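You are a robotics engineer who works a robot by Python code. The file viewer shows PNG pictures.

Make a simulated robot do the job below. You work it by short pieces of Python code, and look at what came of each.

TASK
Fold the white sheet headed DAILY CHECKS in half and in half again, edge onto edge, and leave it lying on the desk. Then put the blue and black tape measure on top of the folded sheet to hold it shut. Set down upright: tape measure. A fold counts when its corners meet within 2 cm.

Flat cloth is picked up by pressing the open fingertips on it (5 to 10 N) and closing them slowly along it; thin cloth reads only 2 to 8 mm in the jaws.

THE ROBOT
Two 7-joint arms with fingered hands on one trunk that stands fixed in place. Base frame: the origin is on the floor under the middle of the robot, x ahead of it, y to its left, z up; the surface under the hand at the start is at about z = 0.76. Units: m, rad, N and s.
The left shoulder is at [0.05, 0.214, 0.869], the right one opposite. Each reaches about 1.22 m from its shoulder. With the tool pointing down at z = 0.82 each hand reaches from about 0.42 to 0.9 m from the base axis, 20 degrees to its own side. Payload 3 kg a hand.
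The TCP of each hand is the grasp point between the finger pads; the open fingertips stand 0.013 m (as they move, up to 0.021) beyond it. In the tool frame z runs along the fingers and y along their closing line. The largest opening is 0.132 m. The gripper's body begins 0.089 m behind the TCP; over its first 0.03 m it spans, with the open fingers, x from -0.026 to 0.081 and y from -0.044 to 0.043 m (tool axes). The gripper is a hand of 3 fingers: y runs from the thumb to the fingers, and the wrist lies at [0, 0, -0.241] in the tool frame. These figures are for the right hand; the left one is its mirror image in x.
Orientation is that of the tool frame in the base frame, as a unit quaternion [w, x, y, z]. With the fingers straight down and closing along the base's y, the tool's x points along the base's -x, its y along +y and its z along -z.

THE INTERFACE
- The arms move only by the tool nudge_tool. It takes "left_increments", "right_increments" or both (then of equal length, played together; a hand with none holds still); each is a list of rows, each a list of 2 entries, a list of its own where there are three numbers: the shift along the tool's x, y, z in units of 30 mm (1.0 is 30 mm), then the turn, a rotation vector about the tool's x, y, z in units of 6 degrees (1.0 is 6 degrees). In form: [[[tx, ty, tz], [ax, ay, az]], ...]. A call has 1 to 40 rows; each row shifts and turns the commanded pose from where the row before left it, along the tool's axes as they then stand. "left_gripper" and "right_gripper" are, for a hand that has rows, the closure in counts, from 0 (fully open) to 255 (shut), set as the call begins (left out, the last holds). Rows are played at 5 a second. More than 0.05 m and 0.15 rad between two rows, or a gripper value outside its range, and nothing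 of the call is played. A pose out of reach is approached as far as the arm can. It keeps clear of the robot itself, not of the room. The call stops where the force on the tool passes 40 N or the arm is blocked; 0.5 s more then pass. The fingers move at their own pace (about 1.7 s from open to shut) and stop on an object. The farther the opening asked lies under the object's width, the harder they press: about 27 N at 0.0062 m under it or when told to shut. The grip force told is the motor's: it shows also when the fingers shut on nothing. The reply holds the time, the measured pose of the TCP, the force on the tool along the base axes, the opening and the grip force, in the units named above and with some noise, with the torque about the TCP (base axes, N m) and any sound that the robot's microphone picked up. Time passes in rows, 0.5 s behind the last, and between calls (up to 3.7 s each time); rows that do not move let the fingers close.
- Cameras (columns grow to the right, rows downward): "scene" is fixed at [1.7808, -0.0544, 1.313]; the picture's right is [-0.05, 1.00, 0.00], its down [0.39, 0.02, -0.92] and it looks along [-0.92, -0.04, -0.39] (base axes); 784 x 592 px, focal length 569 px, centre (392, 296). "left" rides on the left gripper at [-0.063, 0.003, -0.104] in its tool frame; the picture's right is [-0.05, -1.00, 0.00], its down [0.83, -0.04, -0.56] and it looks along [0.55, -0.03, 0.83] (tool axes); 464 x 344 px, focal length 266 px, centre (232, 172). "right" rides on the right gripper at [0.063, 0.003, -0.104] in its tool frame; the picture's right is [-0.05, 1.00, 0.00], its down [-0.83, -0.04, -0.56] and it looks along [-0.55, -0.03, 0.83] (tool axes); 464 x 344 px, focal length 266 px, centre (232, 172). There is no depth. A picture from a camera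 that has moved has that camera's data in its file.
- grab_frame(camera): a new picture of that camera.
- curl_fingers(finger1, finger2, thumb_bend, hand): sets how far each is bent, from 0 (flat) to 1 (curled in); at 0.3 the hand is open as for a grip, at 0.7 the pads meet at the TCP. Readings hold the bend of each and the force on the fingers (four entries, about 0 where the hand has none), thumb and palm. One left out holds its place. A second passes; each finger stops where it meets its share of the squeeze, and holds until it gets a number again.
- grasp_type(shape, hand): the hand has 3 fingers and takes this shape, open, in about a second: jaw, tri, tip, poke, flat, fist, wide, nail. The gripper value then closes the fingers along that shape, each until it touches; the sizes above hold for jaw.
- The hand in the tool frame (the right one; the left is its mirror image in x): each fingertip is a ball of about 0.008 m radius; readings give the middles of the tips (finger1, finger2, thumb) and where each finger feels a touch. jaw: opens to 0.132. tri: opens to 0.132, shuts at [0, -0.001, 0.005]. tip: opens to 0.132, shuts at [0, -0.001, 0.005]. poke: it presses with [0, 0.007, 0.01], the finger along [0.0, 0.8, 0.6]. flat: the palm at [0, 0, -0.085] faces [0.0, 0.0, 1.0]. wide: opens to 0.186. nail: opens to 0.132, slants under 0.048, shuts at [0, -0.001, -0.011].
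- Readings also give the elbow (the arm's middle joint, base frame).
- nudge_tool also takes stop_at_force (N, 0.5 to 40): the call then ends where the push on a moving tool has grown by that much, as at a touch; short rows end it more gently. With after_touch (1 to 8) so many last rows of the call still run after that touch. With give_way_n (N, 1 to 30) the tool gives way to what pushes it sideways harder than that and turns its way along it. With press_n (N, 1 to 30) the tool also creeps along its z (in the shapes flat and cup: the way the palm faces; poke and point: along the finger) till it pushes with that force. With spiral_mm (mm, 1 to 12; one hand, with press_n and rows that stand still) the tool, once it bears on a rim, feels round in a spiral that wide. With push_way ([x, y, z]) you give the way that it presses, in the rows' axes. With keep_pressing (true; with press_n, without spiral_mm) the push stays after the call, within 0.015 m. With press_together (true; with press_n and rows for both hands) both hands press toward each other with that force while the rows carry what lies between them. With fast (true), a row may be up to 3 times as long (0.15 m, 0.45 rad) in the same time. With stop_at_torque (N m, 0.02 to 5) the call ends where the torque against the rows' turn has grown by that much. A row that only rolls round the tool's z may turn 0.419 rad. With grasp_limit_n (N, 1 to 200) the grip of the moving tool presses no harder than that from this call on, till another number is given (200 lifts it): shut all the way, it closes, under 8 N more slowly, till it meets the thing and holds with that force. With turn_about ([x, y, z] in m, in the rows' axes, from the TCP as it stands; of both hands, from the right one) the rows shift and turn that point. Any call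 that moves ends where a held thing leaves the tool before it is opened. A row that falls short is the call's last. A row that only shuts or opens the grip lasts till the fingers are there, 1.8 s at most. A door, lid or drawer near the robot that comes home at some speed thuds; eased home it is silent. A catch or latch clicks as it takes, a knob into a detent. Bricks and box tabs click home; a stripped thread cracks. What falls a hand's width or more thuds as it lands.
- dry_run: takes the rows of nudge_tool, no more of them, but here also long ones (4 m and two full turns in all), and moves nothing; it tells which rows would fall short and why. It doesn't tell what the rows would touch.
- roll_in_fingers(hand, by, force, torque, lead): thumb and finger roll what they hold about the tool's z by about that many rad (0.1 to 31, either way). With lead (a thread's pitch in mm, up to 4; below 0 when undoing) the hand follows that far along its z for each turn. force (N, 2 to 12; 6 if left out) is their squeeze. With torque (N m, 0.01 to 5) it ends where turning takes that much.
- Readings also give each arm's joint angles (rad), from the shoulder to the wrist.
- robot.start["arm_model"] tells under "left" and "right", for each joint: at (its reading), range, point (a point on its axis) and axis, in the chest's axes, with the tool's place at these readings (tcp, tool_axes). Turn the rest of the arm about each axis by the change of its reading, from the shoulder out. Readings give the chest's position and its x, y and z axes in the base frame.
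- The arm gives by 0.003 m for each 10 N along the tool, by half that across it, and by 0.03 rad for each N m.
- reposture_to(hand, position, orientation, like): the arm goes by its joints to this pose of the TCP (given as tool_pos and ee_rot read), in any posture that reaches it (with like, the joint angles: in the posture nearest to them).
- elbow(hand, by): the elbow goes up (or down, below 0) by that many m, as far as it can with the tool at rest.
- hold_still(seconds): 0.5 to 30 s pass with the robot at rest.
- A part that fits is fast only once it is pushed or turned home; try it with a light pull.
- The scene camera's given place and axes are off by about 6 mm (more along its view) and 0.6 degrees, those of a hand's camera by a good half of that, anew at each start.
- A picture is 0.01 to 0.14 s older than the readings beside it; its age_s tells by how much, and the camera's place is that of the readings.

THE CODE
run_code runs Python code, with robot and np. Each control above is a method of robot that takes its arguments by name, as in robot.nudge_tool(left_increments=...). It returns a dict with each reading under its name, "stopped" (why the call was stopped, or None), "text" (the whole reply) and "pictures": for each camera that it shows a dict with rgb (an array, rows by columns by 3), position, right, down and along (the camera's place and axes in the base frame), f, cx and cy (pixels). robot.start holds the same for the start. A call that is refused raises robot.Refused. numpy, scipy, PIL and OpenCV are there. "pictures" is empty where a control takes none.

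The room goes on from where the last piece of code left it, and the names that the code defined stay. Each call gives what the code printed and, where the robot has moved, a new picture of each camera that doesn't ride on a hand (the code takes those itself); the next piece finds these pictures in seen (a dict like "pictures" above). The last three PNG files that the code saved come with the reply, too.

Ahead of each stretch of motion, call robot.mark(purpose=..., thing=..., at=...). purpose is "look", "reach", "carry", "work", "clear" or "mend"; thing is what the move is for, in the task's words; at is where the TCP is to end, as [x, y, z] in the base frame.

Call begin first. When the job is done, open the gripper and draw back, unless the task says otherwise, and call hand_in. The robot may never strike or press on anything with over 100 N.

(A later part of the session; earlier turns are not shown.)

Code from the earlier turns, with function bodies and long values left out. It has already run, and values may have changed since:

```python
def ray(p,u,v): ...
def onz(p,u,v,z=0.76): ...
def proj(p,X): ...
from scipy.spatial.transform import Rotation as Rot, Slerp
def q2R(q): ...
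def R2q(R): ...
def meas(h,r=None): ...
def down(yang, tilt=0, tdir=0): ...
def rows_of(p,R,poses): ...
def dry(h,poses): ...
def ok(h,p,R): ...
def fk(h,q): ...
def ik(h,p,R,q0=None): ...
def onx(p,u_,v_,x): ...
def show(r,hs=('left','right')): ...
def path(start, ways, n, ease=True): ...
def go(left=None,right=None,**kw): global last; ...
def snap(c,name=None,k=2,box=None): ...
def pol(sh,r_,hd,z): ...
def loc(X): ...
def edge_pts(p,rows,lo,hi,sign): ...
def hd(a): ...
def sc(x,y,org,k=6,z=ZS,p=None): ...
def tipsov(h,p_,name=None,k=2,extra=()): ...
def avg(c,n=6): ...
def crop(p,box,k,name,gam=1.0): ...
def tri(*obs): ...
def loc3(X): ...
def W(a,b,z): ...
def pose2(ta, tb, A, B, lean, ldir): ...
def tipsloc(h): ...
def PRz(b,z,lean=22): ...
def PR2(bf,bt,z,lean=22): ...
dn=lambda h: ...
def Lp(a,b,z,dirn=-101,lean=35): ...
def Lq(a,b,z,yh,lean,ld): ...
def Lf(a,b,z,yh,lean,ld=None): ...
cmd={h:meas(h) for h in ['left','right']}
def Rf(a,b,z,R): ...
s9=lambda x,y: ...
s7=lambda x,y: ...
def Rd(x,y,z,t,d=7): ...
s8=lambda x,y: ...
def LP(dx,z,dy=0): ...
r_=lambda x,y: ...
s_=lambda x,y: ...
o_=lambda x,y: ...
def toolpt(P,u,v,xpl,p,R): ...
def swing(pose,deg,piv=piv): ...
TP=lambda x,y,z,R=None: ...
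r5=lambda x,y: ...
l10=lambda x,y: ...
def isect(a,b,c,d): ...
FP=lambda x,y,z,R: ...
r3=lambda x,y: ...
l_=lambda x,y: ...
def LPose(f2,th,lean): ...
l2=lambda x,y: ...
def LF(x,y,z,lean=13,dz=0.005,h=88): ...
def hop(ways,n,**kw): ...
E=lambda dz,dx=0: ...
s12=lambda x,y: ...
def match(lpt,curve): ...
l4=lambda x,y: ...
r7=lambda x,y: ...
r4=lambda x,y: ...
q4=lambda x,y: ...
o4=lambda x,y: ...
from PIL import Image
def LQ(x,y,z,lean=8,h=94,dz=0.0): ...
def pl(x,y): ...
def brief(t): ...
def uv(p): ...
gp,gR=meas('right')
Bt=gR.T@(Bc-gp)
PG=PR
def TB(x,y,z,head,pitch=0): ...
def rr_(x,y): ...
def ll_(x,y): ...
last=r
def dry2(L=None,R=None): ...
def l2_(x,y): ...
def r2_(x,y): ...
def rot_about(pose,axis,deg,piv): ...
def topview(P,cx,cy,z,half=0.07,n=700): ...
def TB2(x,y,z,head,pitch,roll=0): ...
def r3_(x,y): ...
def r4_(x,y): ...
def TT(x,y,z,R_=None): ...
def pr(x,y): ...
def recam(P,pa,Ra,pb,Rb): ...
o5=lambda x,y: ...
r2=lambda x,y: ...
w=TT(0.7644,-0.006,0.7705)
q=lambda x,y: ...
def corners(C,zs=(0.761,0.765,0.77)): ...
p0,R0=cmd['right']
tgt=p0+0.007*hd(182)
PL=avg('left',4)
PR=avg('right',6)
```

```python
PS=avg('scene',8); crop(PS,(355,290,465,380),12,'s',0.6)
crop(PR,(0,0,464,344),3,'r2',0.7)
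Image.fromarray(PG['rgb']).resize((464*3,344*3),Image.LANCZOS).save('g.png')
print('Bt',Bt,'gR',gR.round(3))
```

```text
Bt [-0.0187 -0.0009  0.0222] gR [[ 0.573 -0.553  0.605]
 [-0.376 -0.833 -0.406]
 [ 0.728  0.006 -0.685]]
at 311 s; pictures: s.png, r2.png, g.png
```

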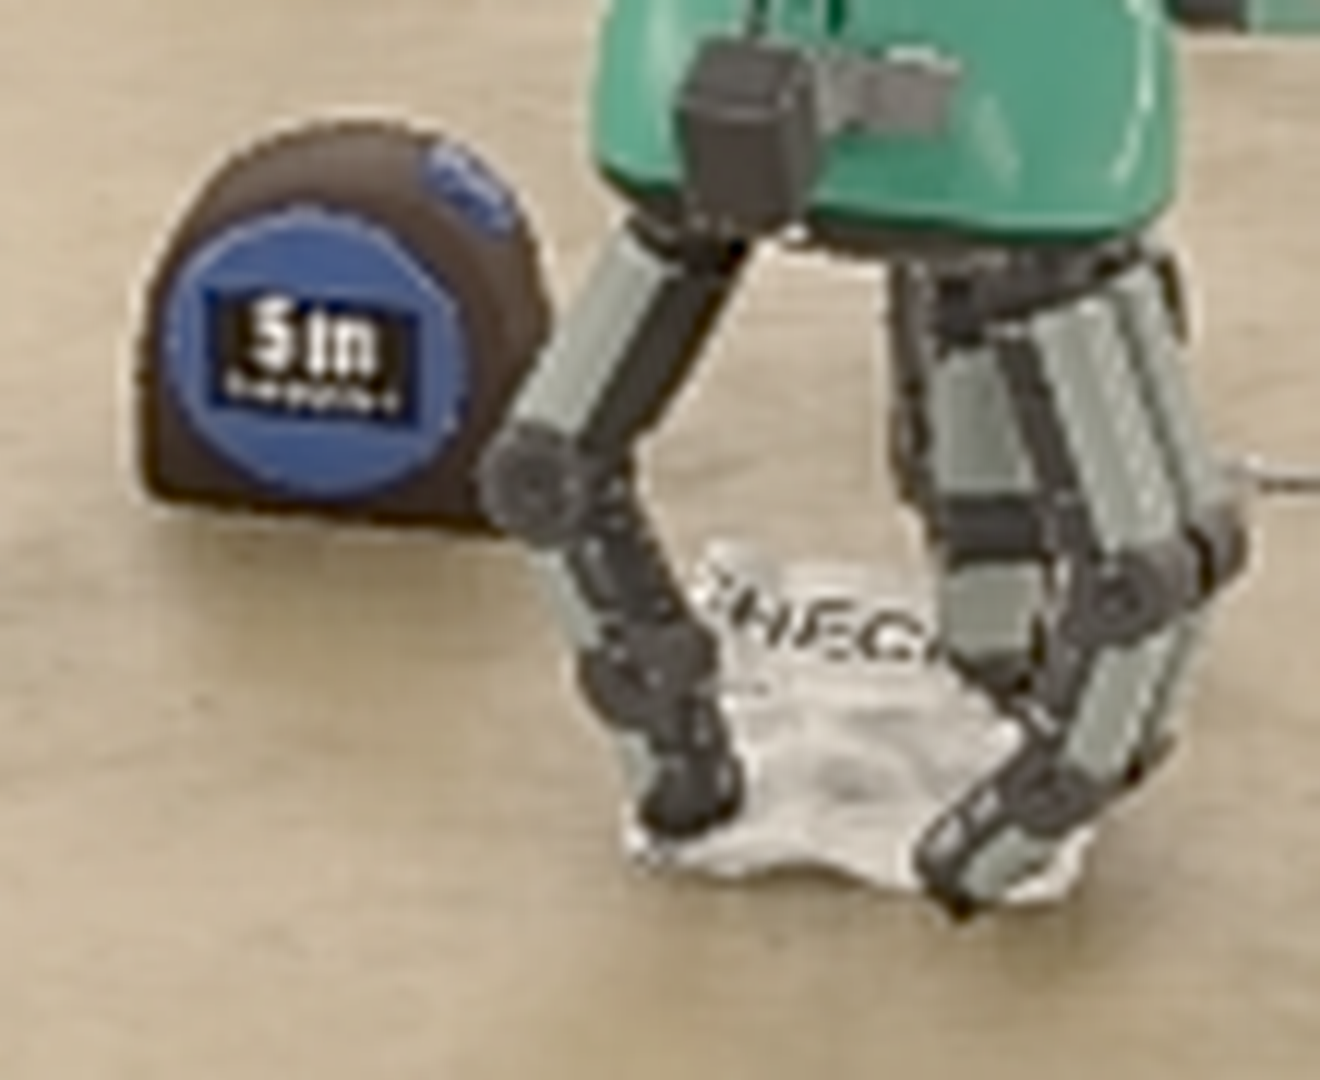

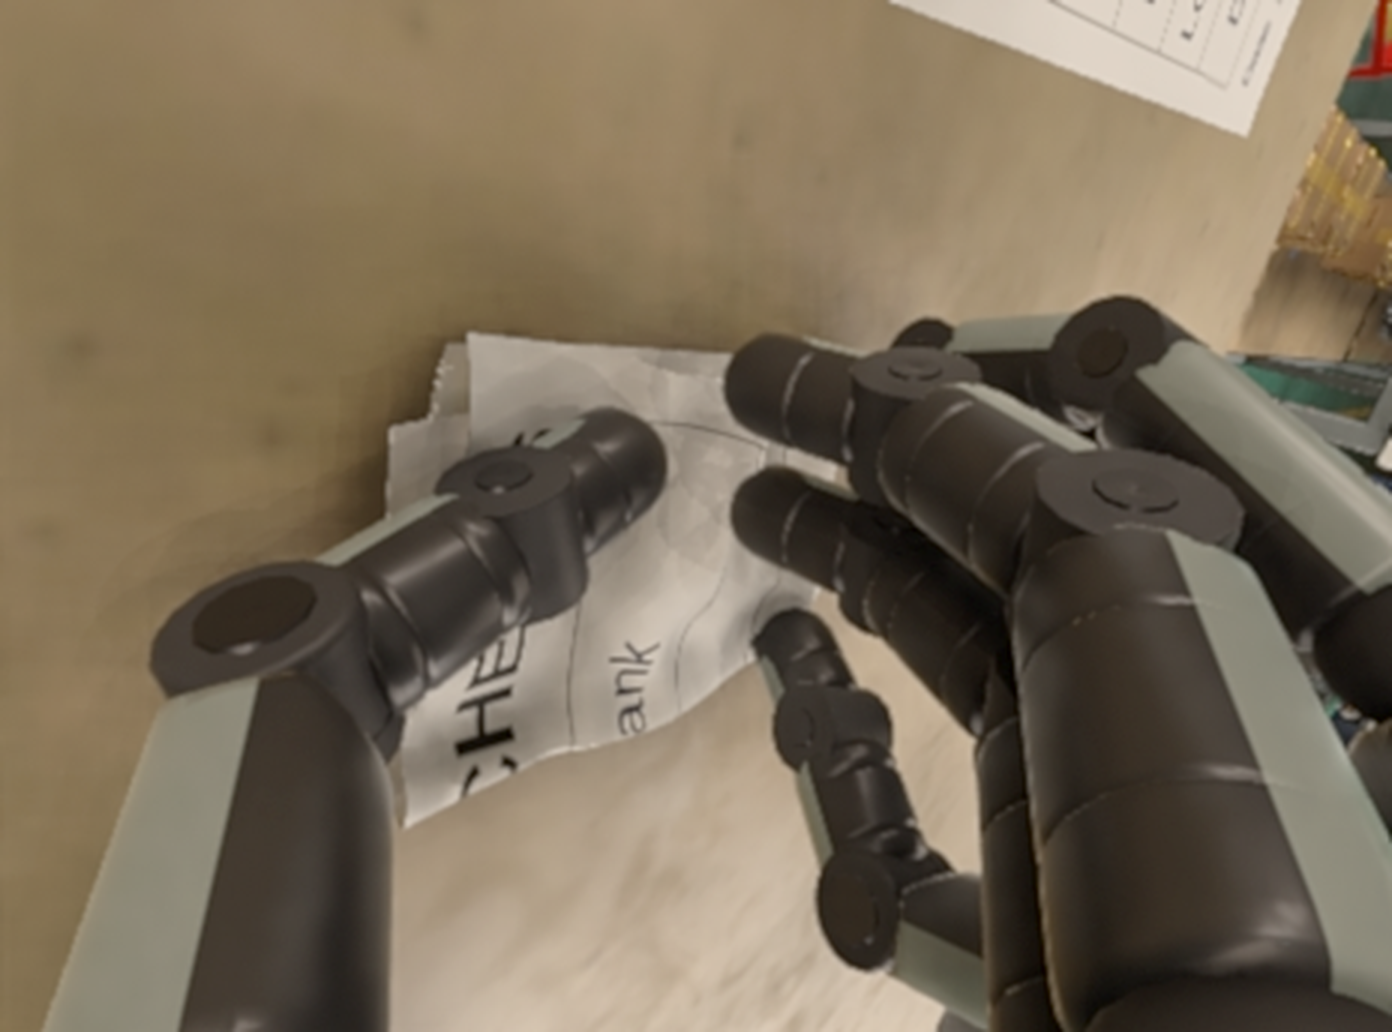

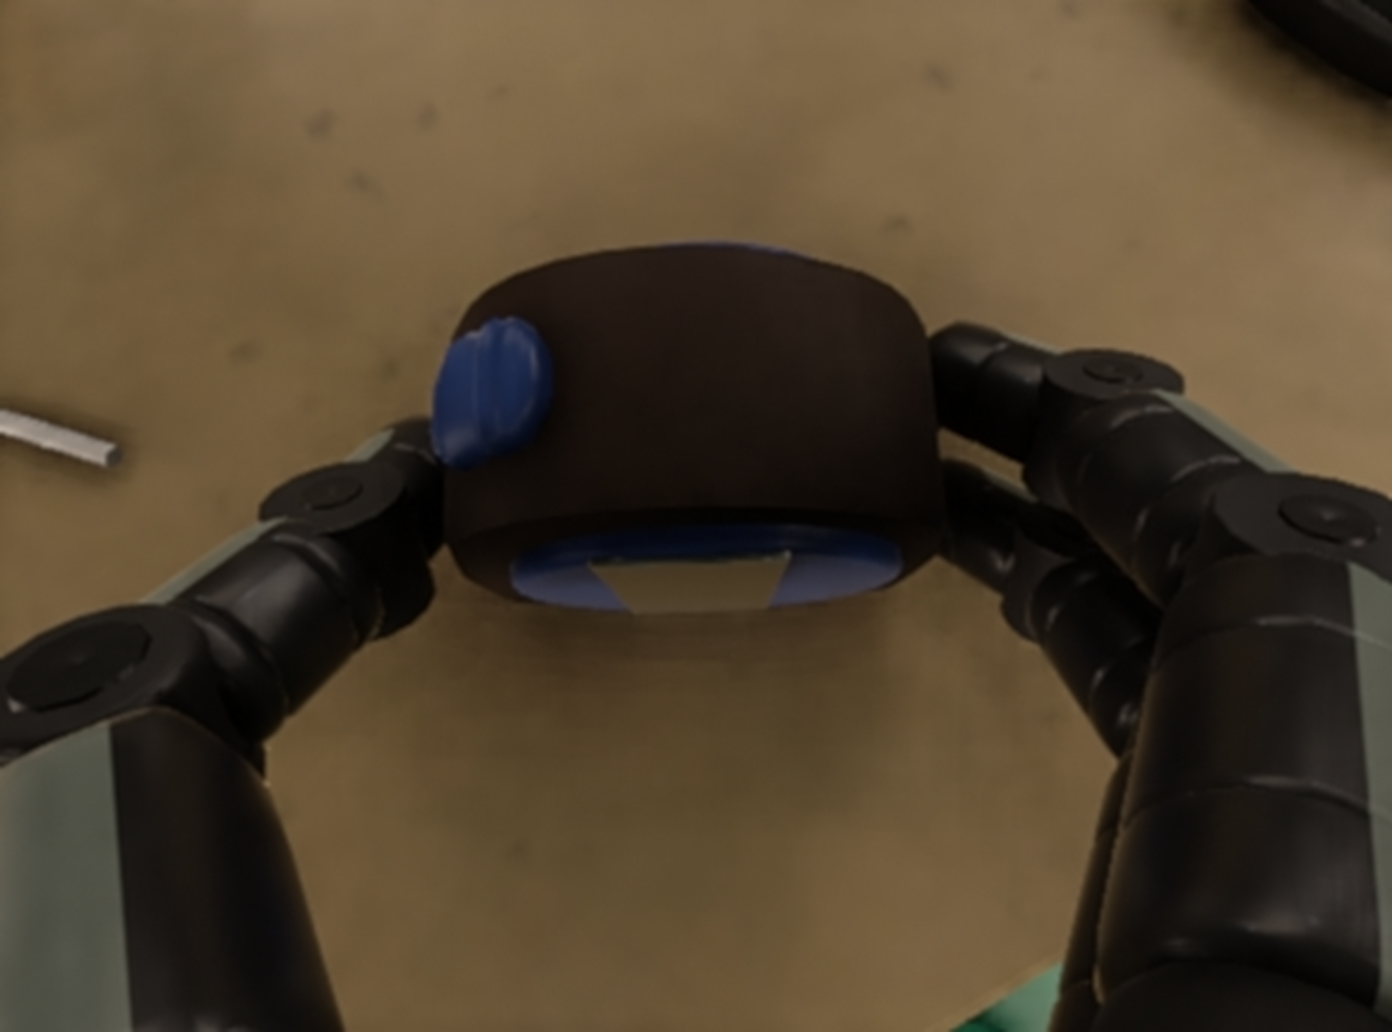

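```python
p,R=meas('right')
start=(p+np.array([-0.001,0,-0.0035]),R)
G=TB(0.688,-0.1257,0.760,80); print('grip',G[0].round(4))
w1=[(p+np.array([-0.001,0,0.008]),R),(np.array([0.742,-0.008,0.810]),down(8,43,11)),(np.array([0.69,-0.015,0.822]),down(-12,48,9))]
pre=(G[0]-0.040*hd(-10)+np.array([0,0,0.020]),G[1])
w2=[(np.array([0.64,-0.065,0.834]),down(-62,50,-3)),pre]
ps=path(start,w1+w2,27)
k=int(np.argmin([np.linalg.norm(a[0]-w1[-1][0]) for a in ps]))
old=cmd['right']; cmd['right']=start
print(k,pre[0].round(4),brief(dry('right',ps)))
rw=np.array([np.r_[a[0],a[1]] for a in rows_of(*start,ps)]); print('max',np.linalg.norm(rw[:,:3],axis=1).max()*.03,np.linalg.norm(rw[:,3:],axis=1).max()*np.radians(6))
cmd['right']=old
for a in ps[::2]:
    th=a[0]+a[1]@np.array([0,-0.055,0.004]); f1=a[0]+a[1]@np.array([0.012,0.055,0.005]); f2=a[0]+a[1]@np.array([-0.012,0.055,0.005])
    print(a[0].round(3),'open thumb',th.round(3),'f',f1.round(3),f2.round(3))
```

```text
grip [ 0.6846 -0.1259  0.7888]
7 [ 0.6452 -0.119   0.8088] ok
max 0.017677337540863154 0.0933967199903247
[ 0.767 -0.005  0.786] open thumb [ 0.729 -0.013  0.746] f [0.808 0.015 0.818] [ 0.813 -0.009  0.818]
[ 0.748 -0.007  0.807] open thumb [ 0.711 -0.012  0.767] f [0.79  0.011 0.841] [ 0.793 -0.013  0.84 ]
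[ 0.725 -0.01   0.815] open thumb [ 0.688 -0.009  0.774] f [0.767 0.002 0.851] [ 0.769 -0.022  0.849]
[ 0.702 -0.012  0.82 ] open thumb [ 0.667 -0.004  0.779] f [ 0.744 -0.009  0.857] [ 0.744 -0.032  0.852]
[ 0.685 -0.017  0.823] open thumb [0.651 0.001 0.783] f [ 0.726 -0.022  0.861] [ 0.723 -0.045  0.854]
[ 0.669 -0.025  0.827] open thumb [0.639 0.001 0.789] f [ 0.709 -0.04   0.864] [ 0.703 -0.061  0.854]
[ 0.655 -0.036  0.83 ] open thumb [ 0.629 -0.002  0.796] f [ 0.692 -0.061  0.865] [ 0.683 -0.08   0.853]
[ 0.644 -0.05   0.833] open thumb [ 0.624 -0.008  0.803] f [ 0.677 -0.083  0.864] [ 0.666 -0.099  0.85 ]
[ 0.64  -0.063  0.834] open thumb [ 0.626 -0.016  0.809] f [ 0.667 -0.105  0.861] [ 0.654 -0.117  0.845]
[ 0.64  -0.076  0.832] open thumb [ 0.633 -0.025  0.813] f [ 0.662 -0.124  0.854] [ 0.647 -0.132  0.838]
[ 0.641 -0.089  0.827] open thumb [ 0.64  -0.036  0.813] f [ 0.656 -0.141  0.844] [ 0.64  -0.146  0.826]
[ 0.642 -0.101  0.82 ] open thumb [ 0.646 -0.047  0.81 ] f [ 0.652 -0.156  0.832] [ 0.636 -0.157  0.815]
[ 0.644 -0.112  0.814] open thumb [ 0.652 -0.058  0.808] f [ 0.649 -0.167  0.822] [ 0.633 -0.166  0.804]
[ 0.645 -0.119  0.809] open thumb [ 0.657 -0.065  0.806] f [ 0.648 -0.175  0.814] [ 0.632 -0.172  0.797]
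at 311 s; pictures: scene
```

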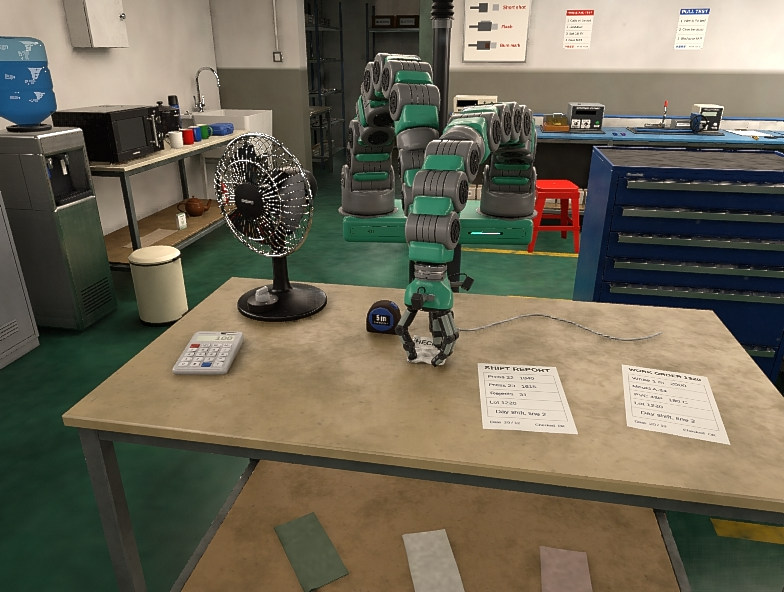

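```python
cmd['right']=start
robot.mark(purpose='reach',thing='blue and black tape measure',at=[float(x) for x in G[0]])
go(right=ps[:8])
PRb=avg('right',4)
if not last['stopped']:
    go(right=ps[8:],right_gripper=75)
PR=avg('right',4); PL=avg('left',4); PS=avg('scene',4)
crop(PRb,(0,0,464,344),3,'r2',0.7)
crop(PR,(0,0,464,344),3,'r',0.7)
crop(PL,(110,90,370,344),5,'l',0.8)
```

```text
t 312.9 stopped None
right pos [0.6909, -0.0142, 0.8234] F [-0.6, -0.5, 0.1] T [0.04, 0.01, -0.03] w 0.0095 g 0.0 ff [0.1, 0.0, 0.0, 0.0, 0.1, 0.1]
  tips [[0.7045, -0.0056, 0.8315], [0.7028, -0.0275, 0.8257], [0.6844, -0.0097, 0.8103]] bend [0.67, 0.67, 0.67]
t 317.1 stopped None
right pos [0.6433, -0.1176, 0.8115] F [-0.5, -0.6, 0.4] T [0.02, 0.0, -0.02] w 0.0926 g 0.1 ff [0.1, 0.1, 0.1, 0.0, 0.1, 0.0]
  tips [[0.6448, -0.1727, 0.8175], [0.6295, -0.1693, 0.7995], [0.6566, -0.0635, 0.8083]] bend [0.42, 0.42, 0.42]
at 317 s; pictures: scene, r2.png, r.png, l.png
```

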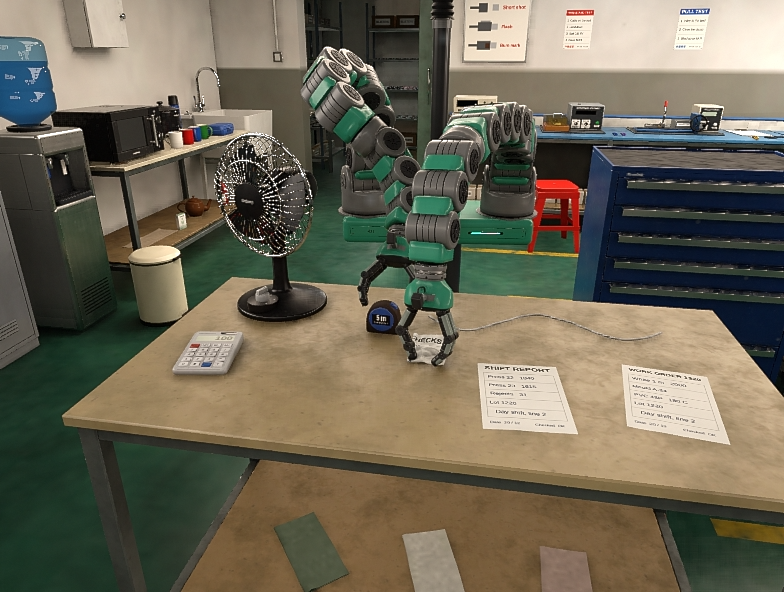

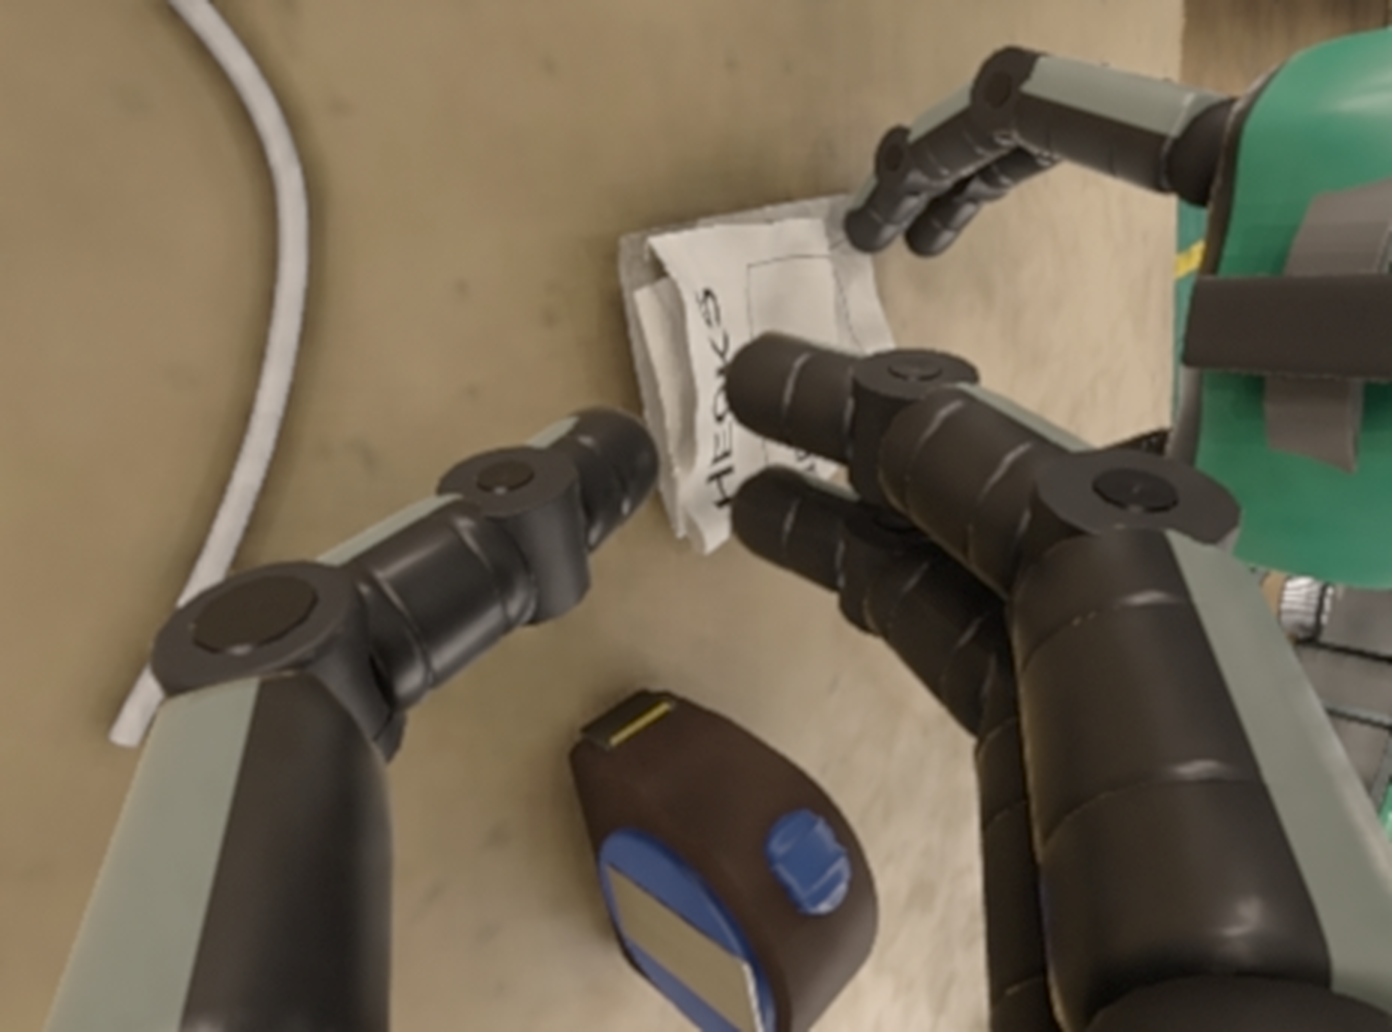

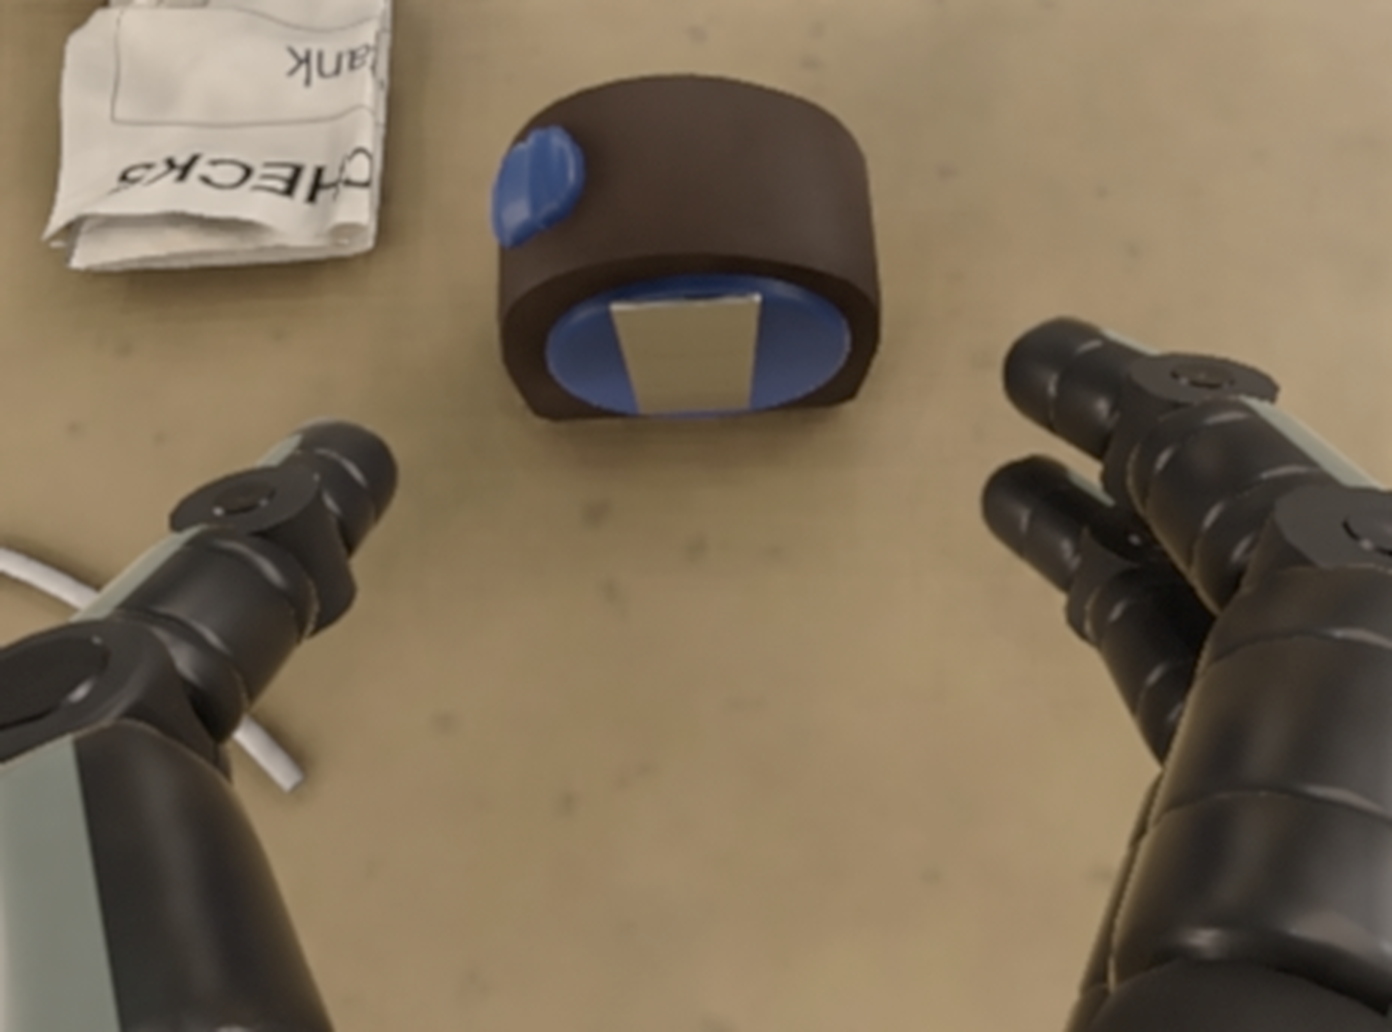

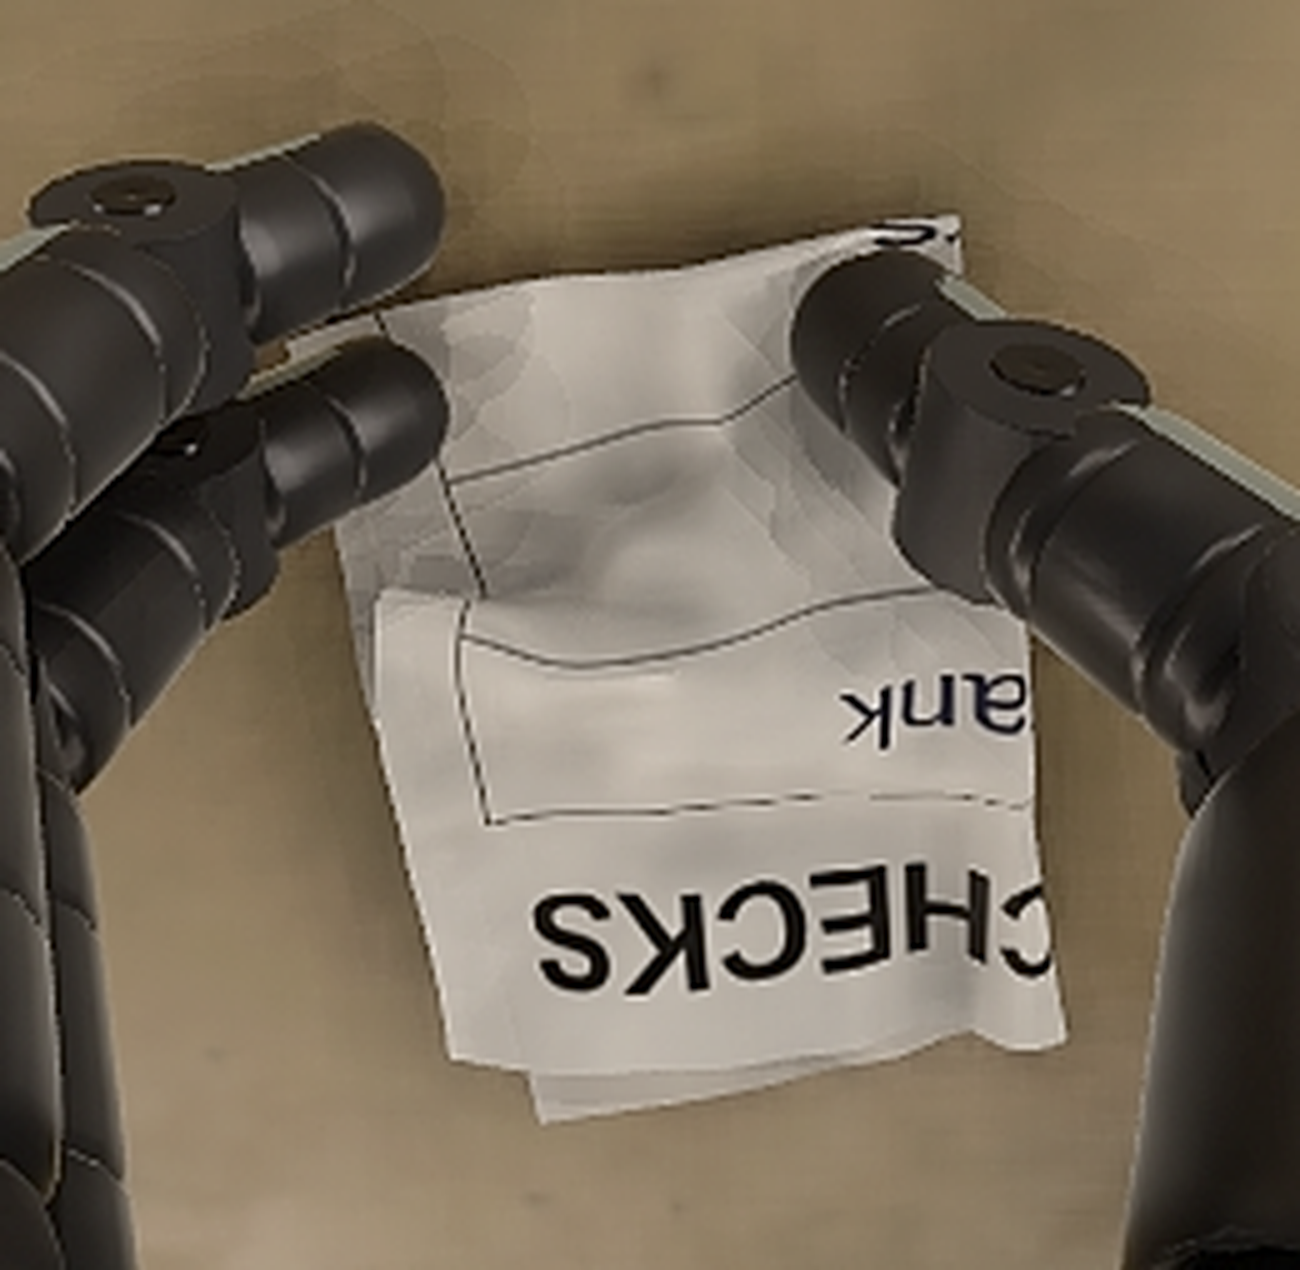

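```python
t3=lambda x,y:(x/3,y/3)
o=tri((PRb,*t3(647,238)),(PR,*t3(43,238)),(PL,*pl(450,1058))); i_=tri((PRb,*t3(635,291)),(PR,*t3(68,267)),(PL,*pl(541,1122)))
print('outer',o,'\ninner',i_,'\nd',np.linalg.norm(o[0]-i_[0]))
o2=tri((PRb,*t3(647,238)),(PR,*t3(43,238))); i2=tri((PRb,*t3(635,291)),(PR,*t3(68,267))); print(o2[0],i2[0],np.linalg.norm(o2[0]-i2[0]))
print('foot',onz(PRb,*t3(620,238),0.761).round(4),onz(PR,*t3(50,248),0.761).round(4))
print('flap crease',tri((PRb,*t3(707,555)),(PL,*pl(1067,1042))))
print('foot crease',onz(PRb,*t3(680,538),0.762).round(4),onz(PR,*t3(374,248),0.762).round(4))
a=onz(PR,*t3(540,420),0.761); b=onz(PR,*t3(853,402),0.761); m=(a+b)/2
print('tape near bottom edge',a.round(4),b.round(4),'head',np.degrees(np.arctan2(*(a-b)[1::-1])),'centre',(m+0.0155*hd(-10)).round(4))
crop(PR,(0,40,140,110),9,'r',0.8); crop(PRb,(190,55,300,195),8,'r2',0.8)
```

```text
outer (array([0.7393, 0.0121, 0.7701]), [array([2. , 1.3]), array([2.6, 2.3]), array([-3.1,  1. ])]) 
inner (array([0.729 , 0.0039, 0.773 ]), [array([1.4, 1.1]), array([3.5, 1.4]), array([-3.5,  1.7])]) 
d 0.013509674813000775
[0.7399 0.0132 0.7699] [0.7287 0.005  0.7739] 0.014453164815771772
foot [0.738  0.0144 0.761 ] [0.7459 0.0196 0.761 ]
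flap crease (array([ 0.725 , -0.0611,  0.7721]), [array([0.2, 0.7]), array([-1. , -0.3])])
foot crease [ 0.7261 -0.0581  0.762 ] [ 0.7276 -0.057   0.762 ]
tape near bottom edge [ 0.6777 -0.088   0.761 ] [ 0.6668 -0.1563  0.761 ] head 80.904740399809 centre [ 0.6875 -0.1248  0.761 ]
at 317 s; pictures: r.png, r2.png
```

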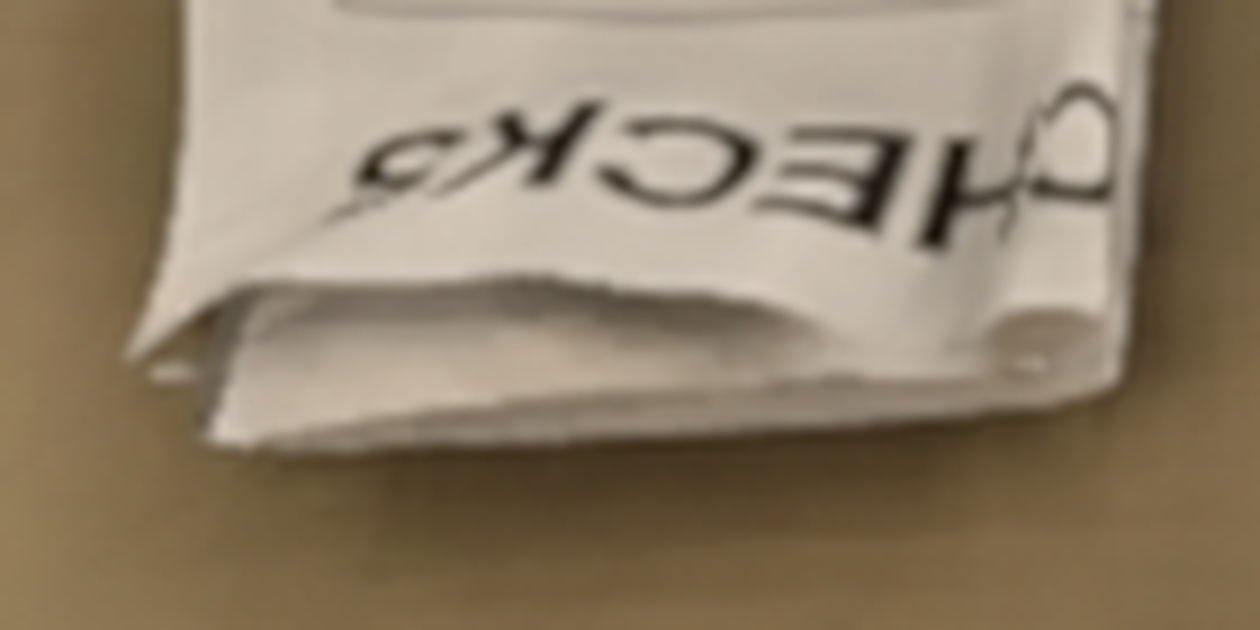

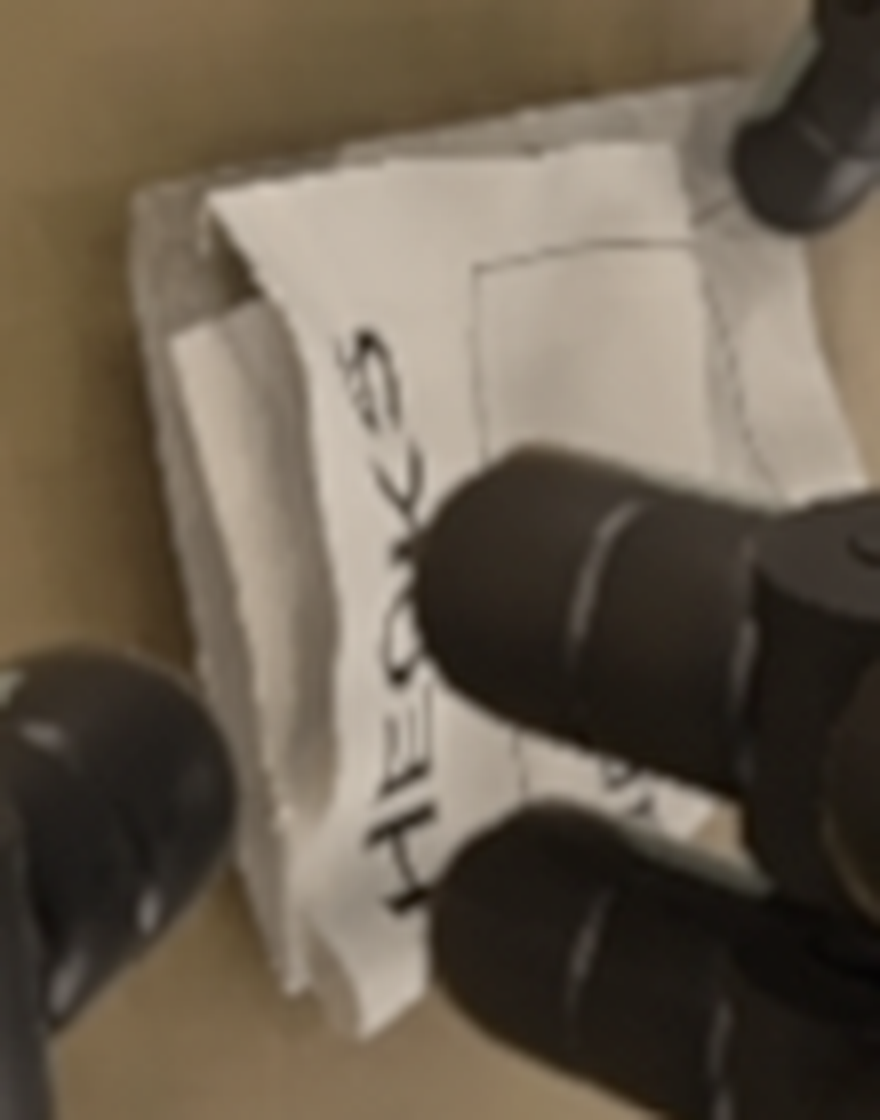

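```python
G=TB(0.688,-0.1253,0.760,80.5)
ps=path(cmd['right'],[(G[0]-0.012*hd(-10)+np.array([0,0,0.004]),G[1]),G],7)
print(brief(dry('right',ps)))
robot.mark(purpose='reach',thing='blue and black tape measure',at=[float(x) for x in G[0]])
go(right=ps)
if not last['stopped']:
    go(right=[G]*3,right_gripper=255,grasp_limit_n=26)
PR=avg('right',4); crop(PR,(0,0,464,344),3,'r',1.0)
```

```text
ok
t 319.0 stopped None
right pos [0.6841, -0.1234, 0.792] F [-1.3, 0.4, -0.6] T [-0.02, -0.03, 0.0] w 0.0926 g 0.1 ff [0.0, 0.1, 0.0, 0.0, 0.0, 0.1]
  tips [[0.686, -0.1785, 0.7982], [0.6707, -0.1752, 0.7802], [0.697, -0.0692, 0.7886]] bend [0.42, 0.42, 0.42]
t 321.1 stopped None
right pos [0.684, -0.1235, 0.7918] F [0.0, -0.4, -0.1] T [-0.02, -0.04, 0.02] w 0.0641 g 26.5 ff [12.6, 12.3, 0.0, 0.0, 24.5, 0.0]
  tips [[0.6887, -0.1636, 0.7968], [0.6724, -0.1623, 0.78], [0.6941, -0.0813, 0.788]] bend [0.52, 0.51, 0.5]
at 321 s; pictures: scene, r.png
```

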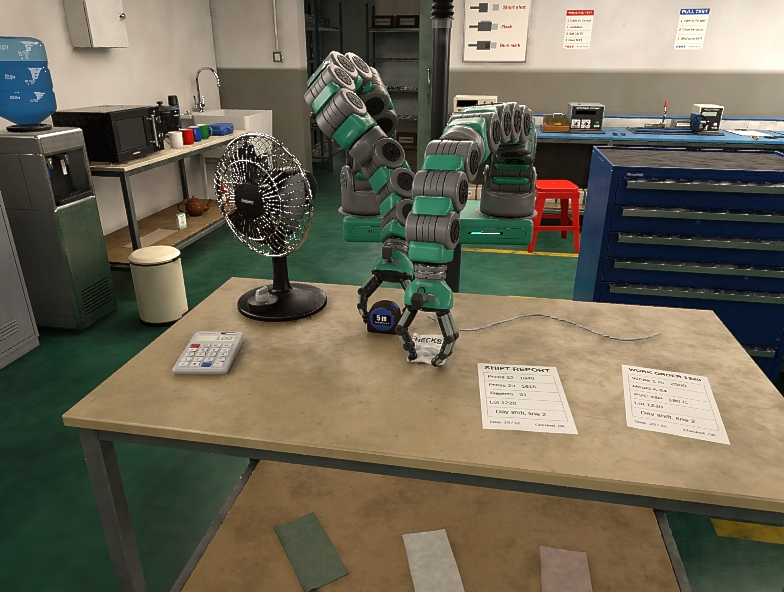

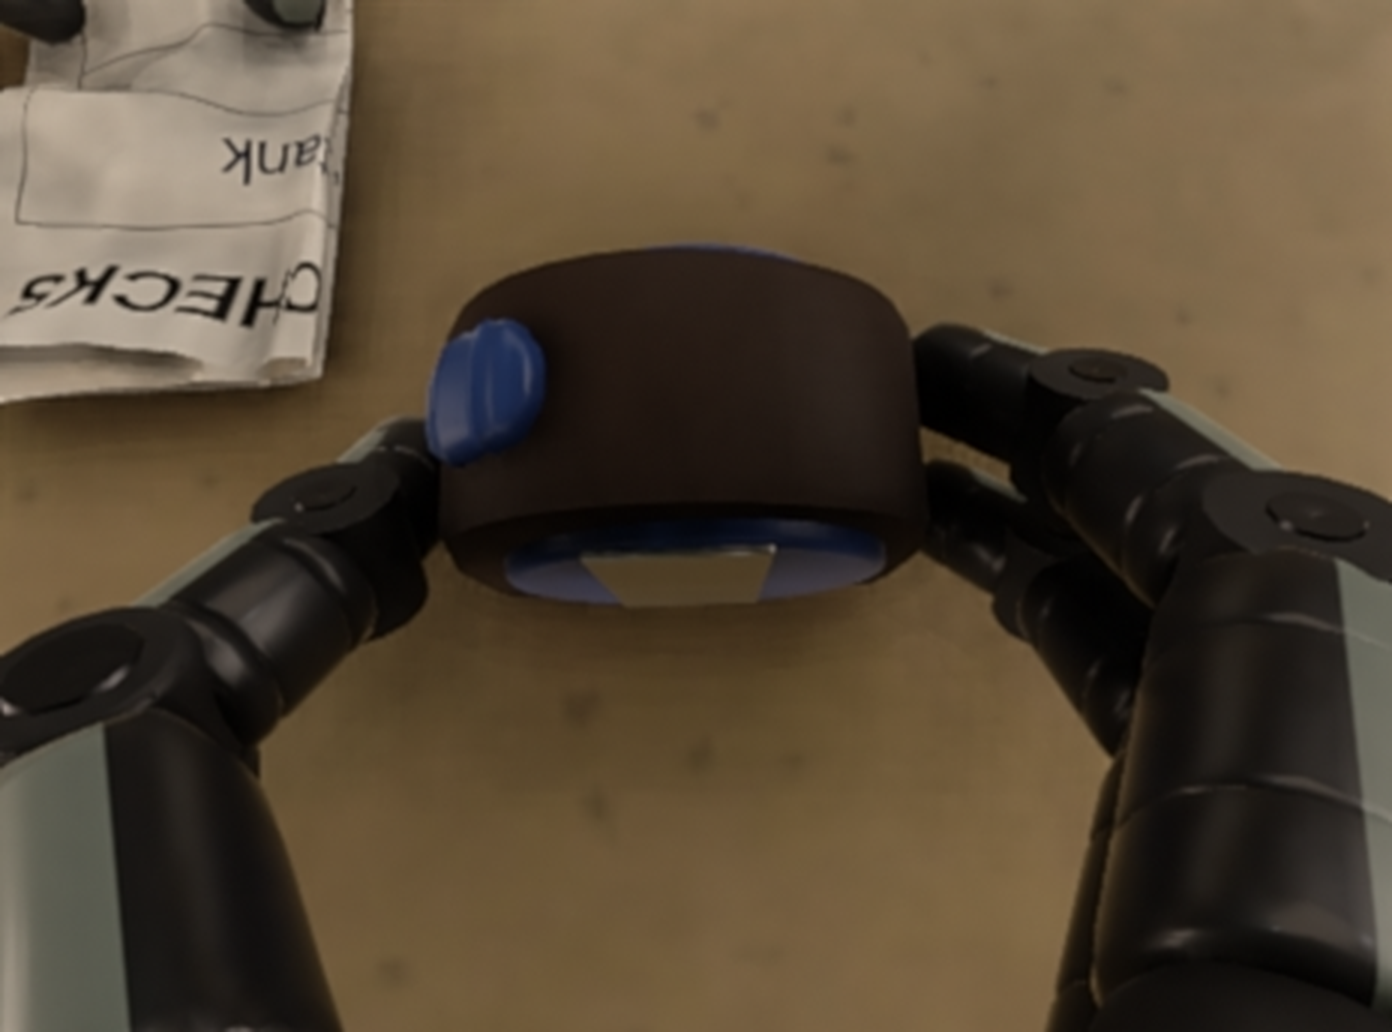

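```python
p,R=meas('right'); cmd['right']=(p,R)
print('rot err',Rot.from_matrix(R@G[1].T).as_rotvec(degrees=True).round(2))
a=onz(PR,*t3(505,593),0.761); b=onz(PR,*t3(872,585),0.761); print(a.round(4),b.round(4),((a+b)/2+0.0155*hd(-10)).round(4))
Bt_old=Bt.copy(); gR_old=gR.copy()
gR=Rot.from_euler('z',56-80.5,degrees=True).as_matrix()@R
Bt=R.T@(np.array([0.688,-0.1232,0.760])-p); print(Bt,TB(0.688,-0.1232,0.760,80.5)[0]-p)
W=[TB(0.688,-0.1225,0.778,80.5),TB(0.690,-0.090,0.793,80.5,-2),TB(0.700,-0.035,0.795,80,-5),TB(0.726,-0.017,0.795,80,-7),TB(0.752,-0.0185,0.792,80,-8),TB(0.7575,-0.019,0.786,80,-7)]
ps=path(cmd['right'],W,22)
W2=[TB(0.757,-0.0185,0.777,80,-3),TB(0.7555,-0.018,0.769,80,0)]
ps2=path(W[-1],W2,7)
print(brief(dry('right',ps+ps2)))
for a in (ps+ps2)[::2]:
    B=a[0]+a[1]@Bt; print(B.round(3))
```

```text
rot err [-0.28  0.4  -0.45]
[ 0.678  -0.0862  0.761 ] [ 0.6656 -0.1533  0.761 ] [ 0.687  -0.1225  0.761 ]
[-0.0203 -0.0013  0.0247] [0. 0. 0.]
ok
[ 0.688 -0.123  0.765]
[ 0.688 -0.123  0.776]
[ 0.688 -0.116  0.785]
[ 0.69  -0.097  0.792]
[ 0.691 -0.077  0.794]
[ 0.694 -0.055  0.795]
[ 0.699 -0.036  0.795]
[ 0.713 -0.022  0.795]
[ 0.73  -0.017  0.795]
[ 0.746 -0.018  0.793]
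[ 0.755 -0.019  0.789]
[ 0.758 -0.019  0.785]
[ 0.757 -0.019  0.78 ]
[ 0.756 -0.018  0.774]
[ 0.756 -0.018  0.769]
at 321 s; pictures: scene
```

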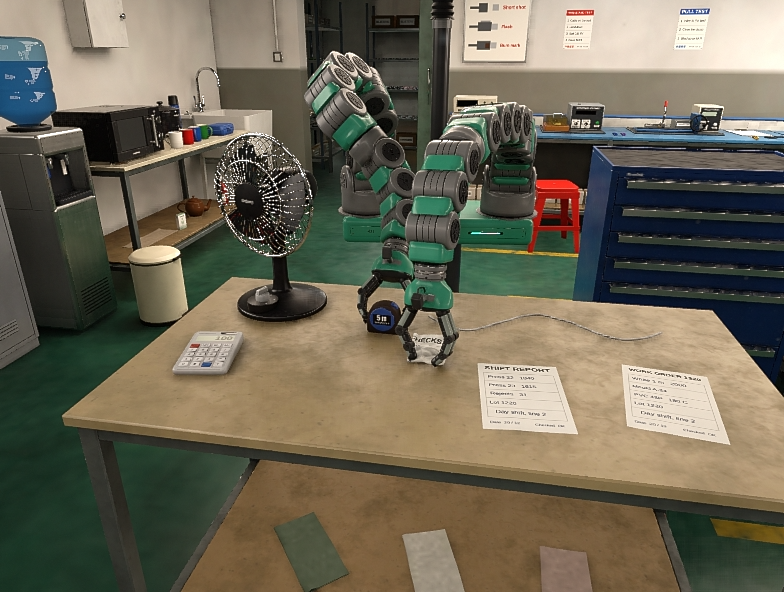

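```python
F=TB(0.7545,-0.018,0.7595,80)
robot.mark(purpose='carry',thing='blue and black tape measure',at=[float(x) for x in F[0]])
go(right=ps+ps2)
show(last,['left'])
PR=avg('right',4); PL=avg('left',4); PS=avg('scene',4)
p,R=meas('right'); print('bottom',(p+R@Bt).round(4))
crop(PR,(0,0,464,344),3,'r',0.7); crop(PL,(110,90,370,344),5,'l',0.8); crop(PS,(385,290,485,380),12,'s',0.7)
```

```text
t 327.4 stopped None
right pos [0.7497, -0.0194, 0.7986] F [-0.1, 0.0, -2.6] T [0.01, 0.0, 0.0] w 0.0638 g 25.8 ff [12.2, 12.2, 0.0, 0.0, 24.0, 0.1]
  tips [[0.7542, -0.0595, 0.8036], [0.7385, -0.0577, 0.7865], [0.76, 0.0227, 0.7949]] bend [0.52, 0.51, 0.5]
t 327.4 stopped None
left pos [0.8219, -0.0368, 0.7762] F [-0.7, 0.4, 16.8] T [0.06, 0.14, -0.03] w 0.036 g 0.0 ff [0.0, 4.4, 0.0, 0.0, 5.9, 0.0]
  tips [[0.8426, -0.0179, 0.7752], [0.8208, -0.0083, 0.7706], [0.8141, -0.0612, 0.7712]] bend [0.6, 0.6, 0.59]
bottom [ 0.7538 -0.0191  0.7668]
at 327 s; pictures: scene, r.png, l.png, s.png
```

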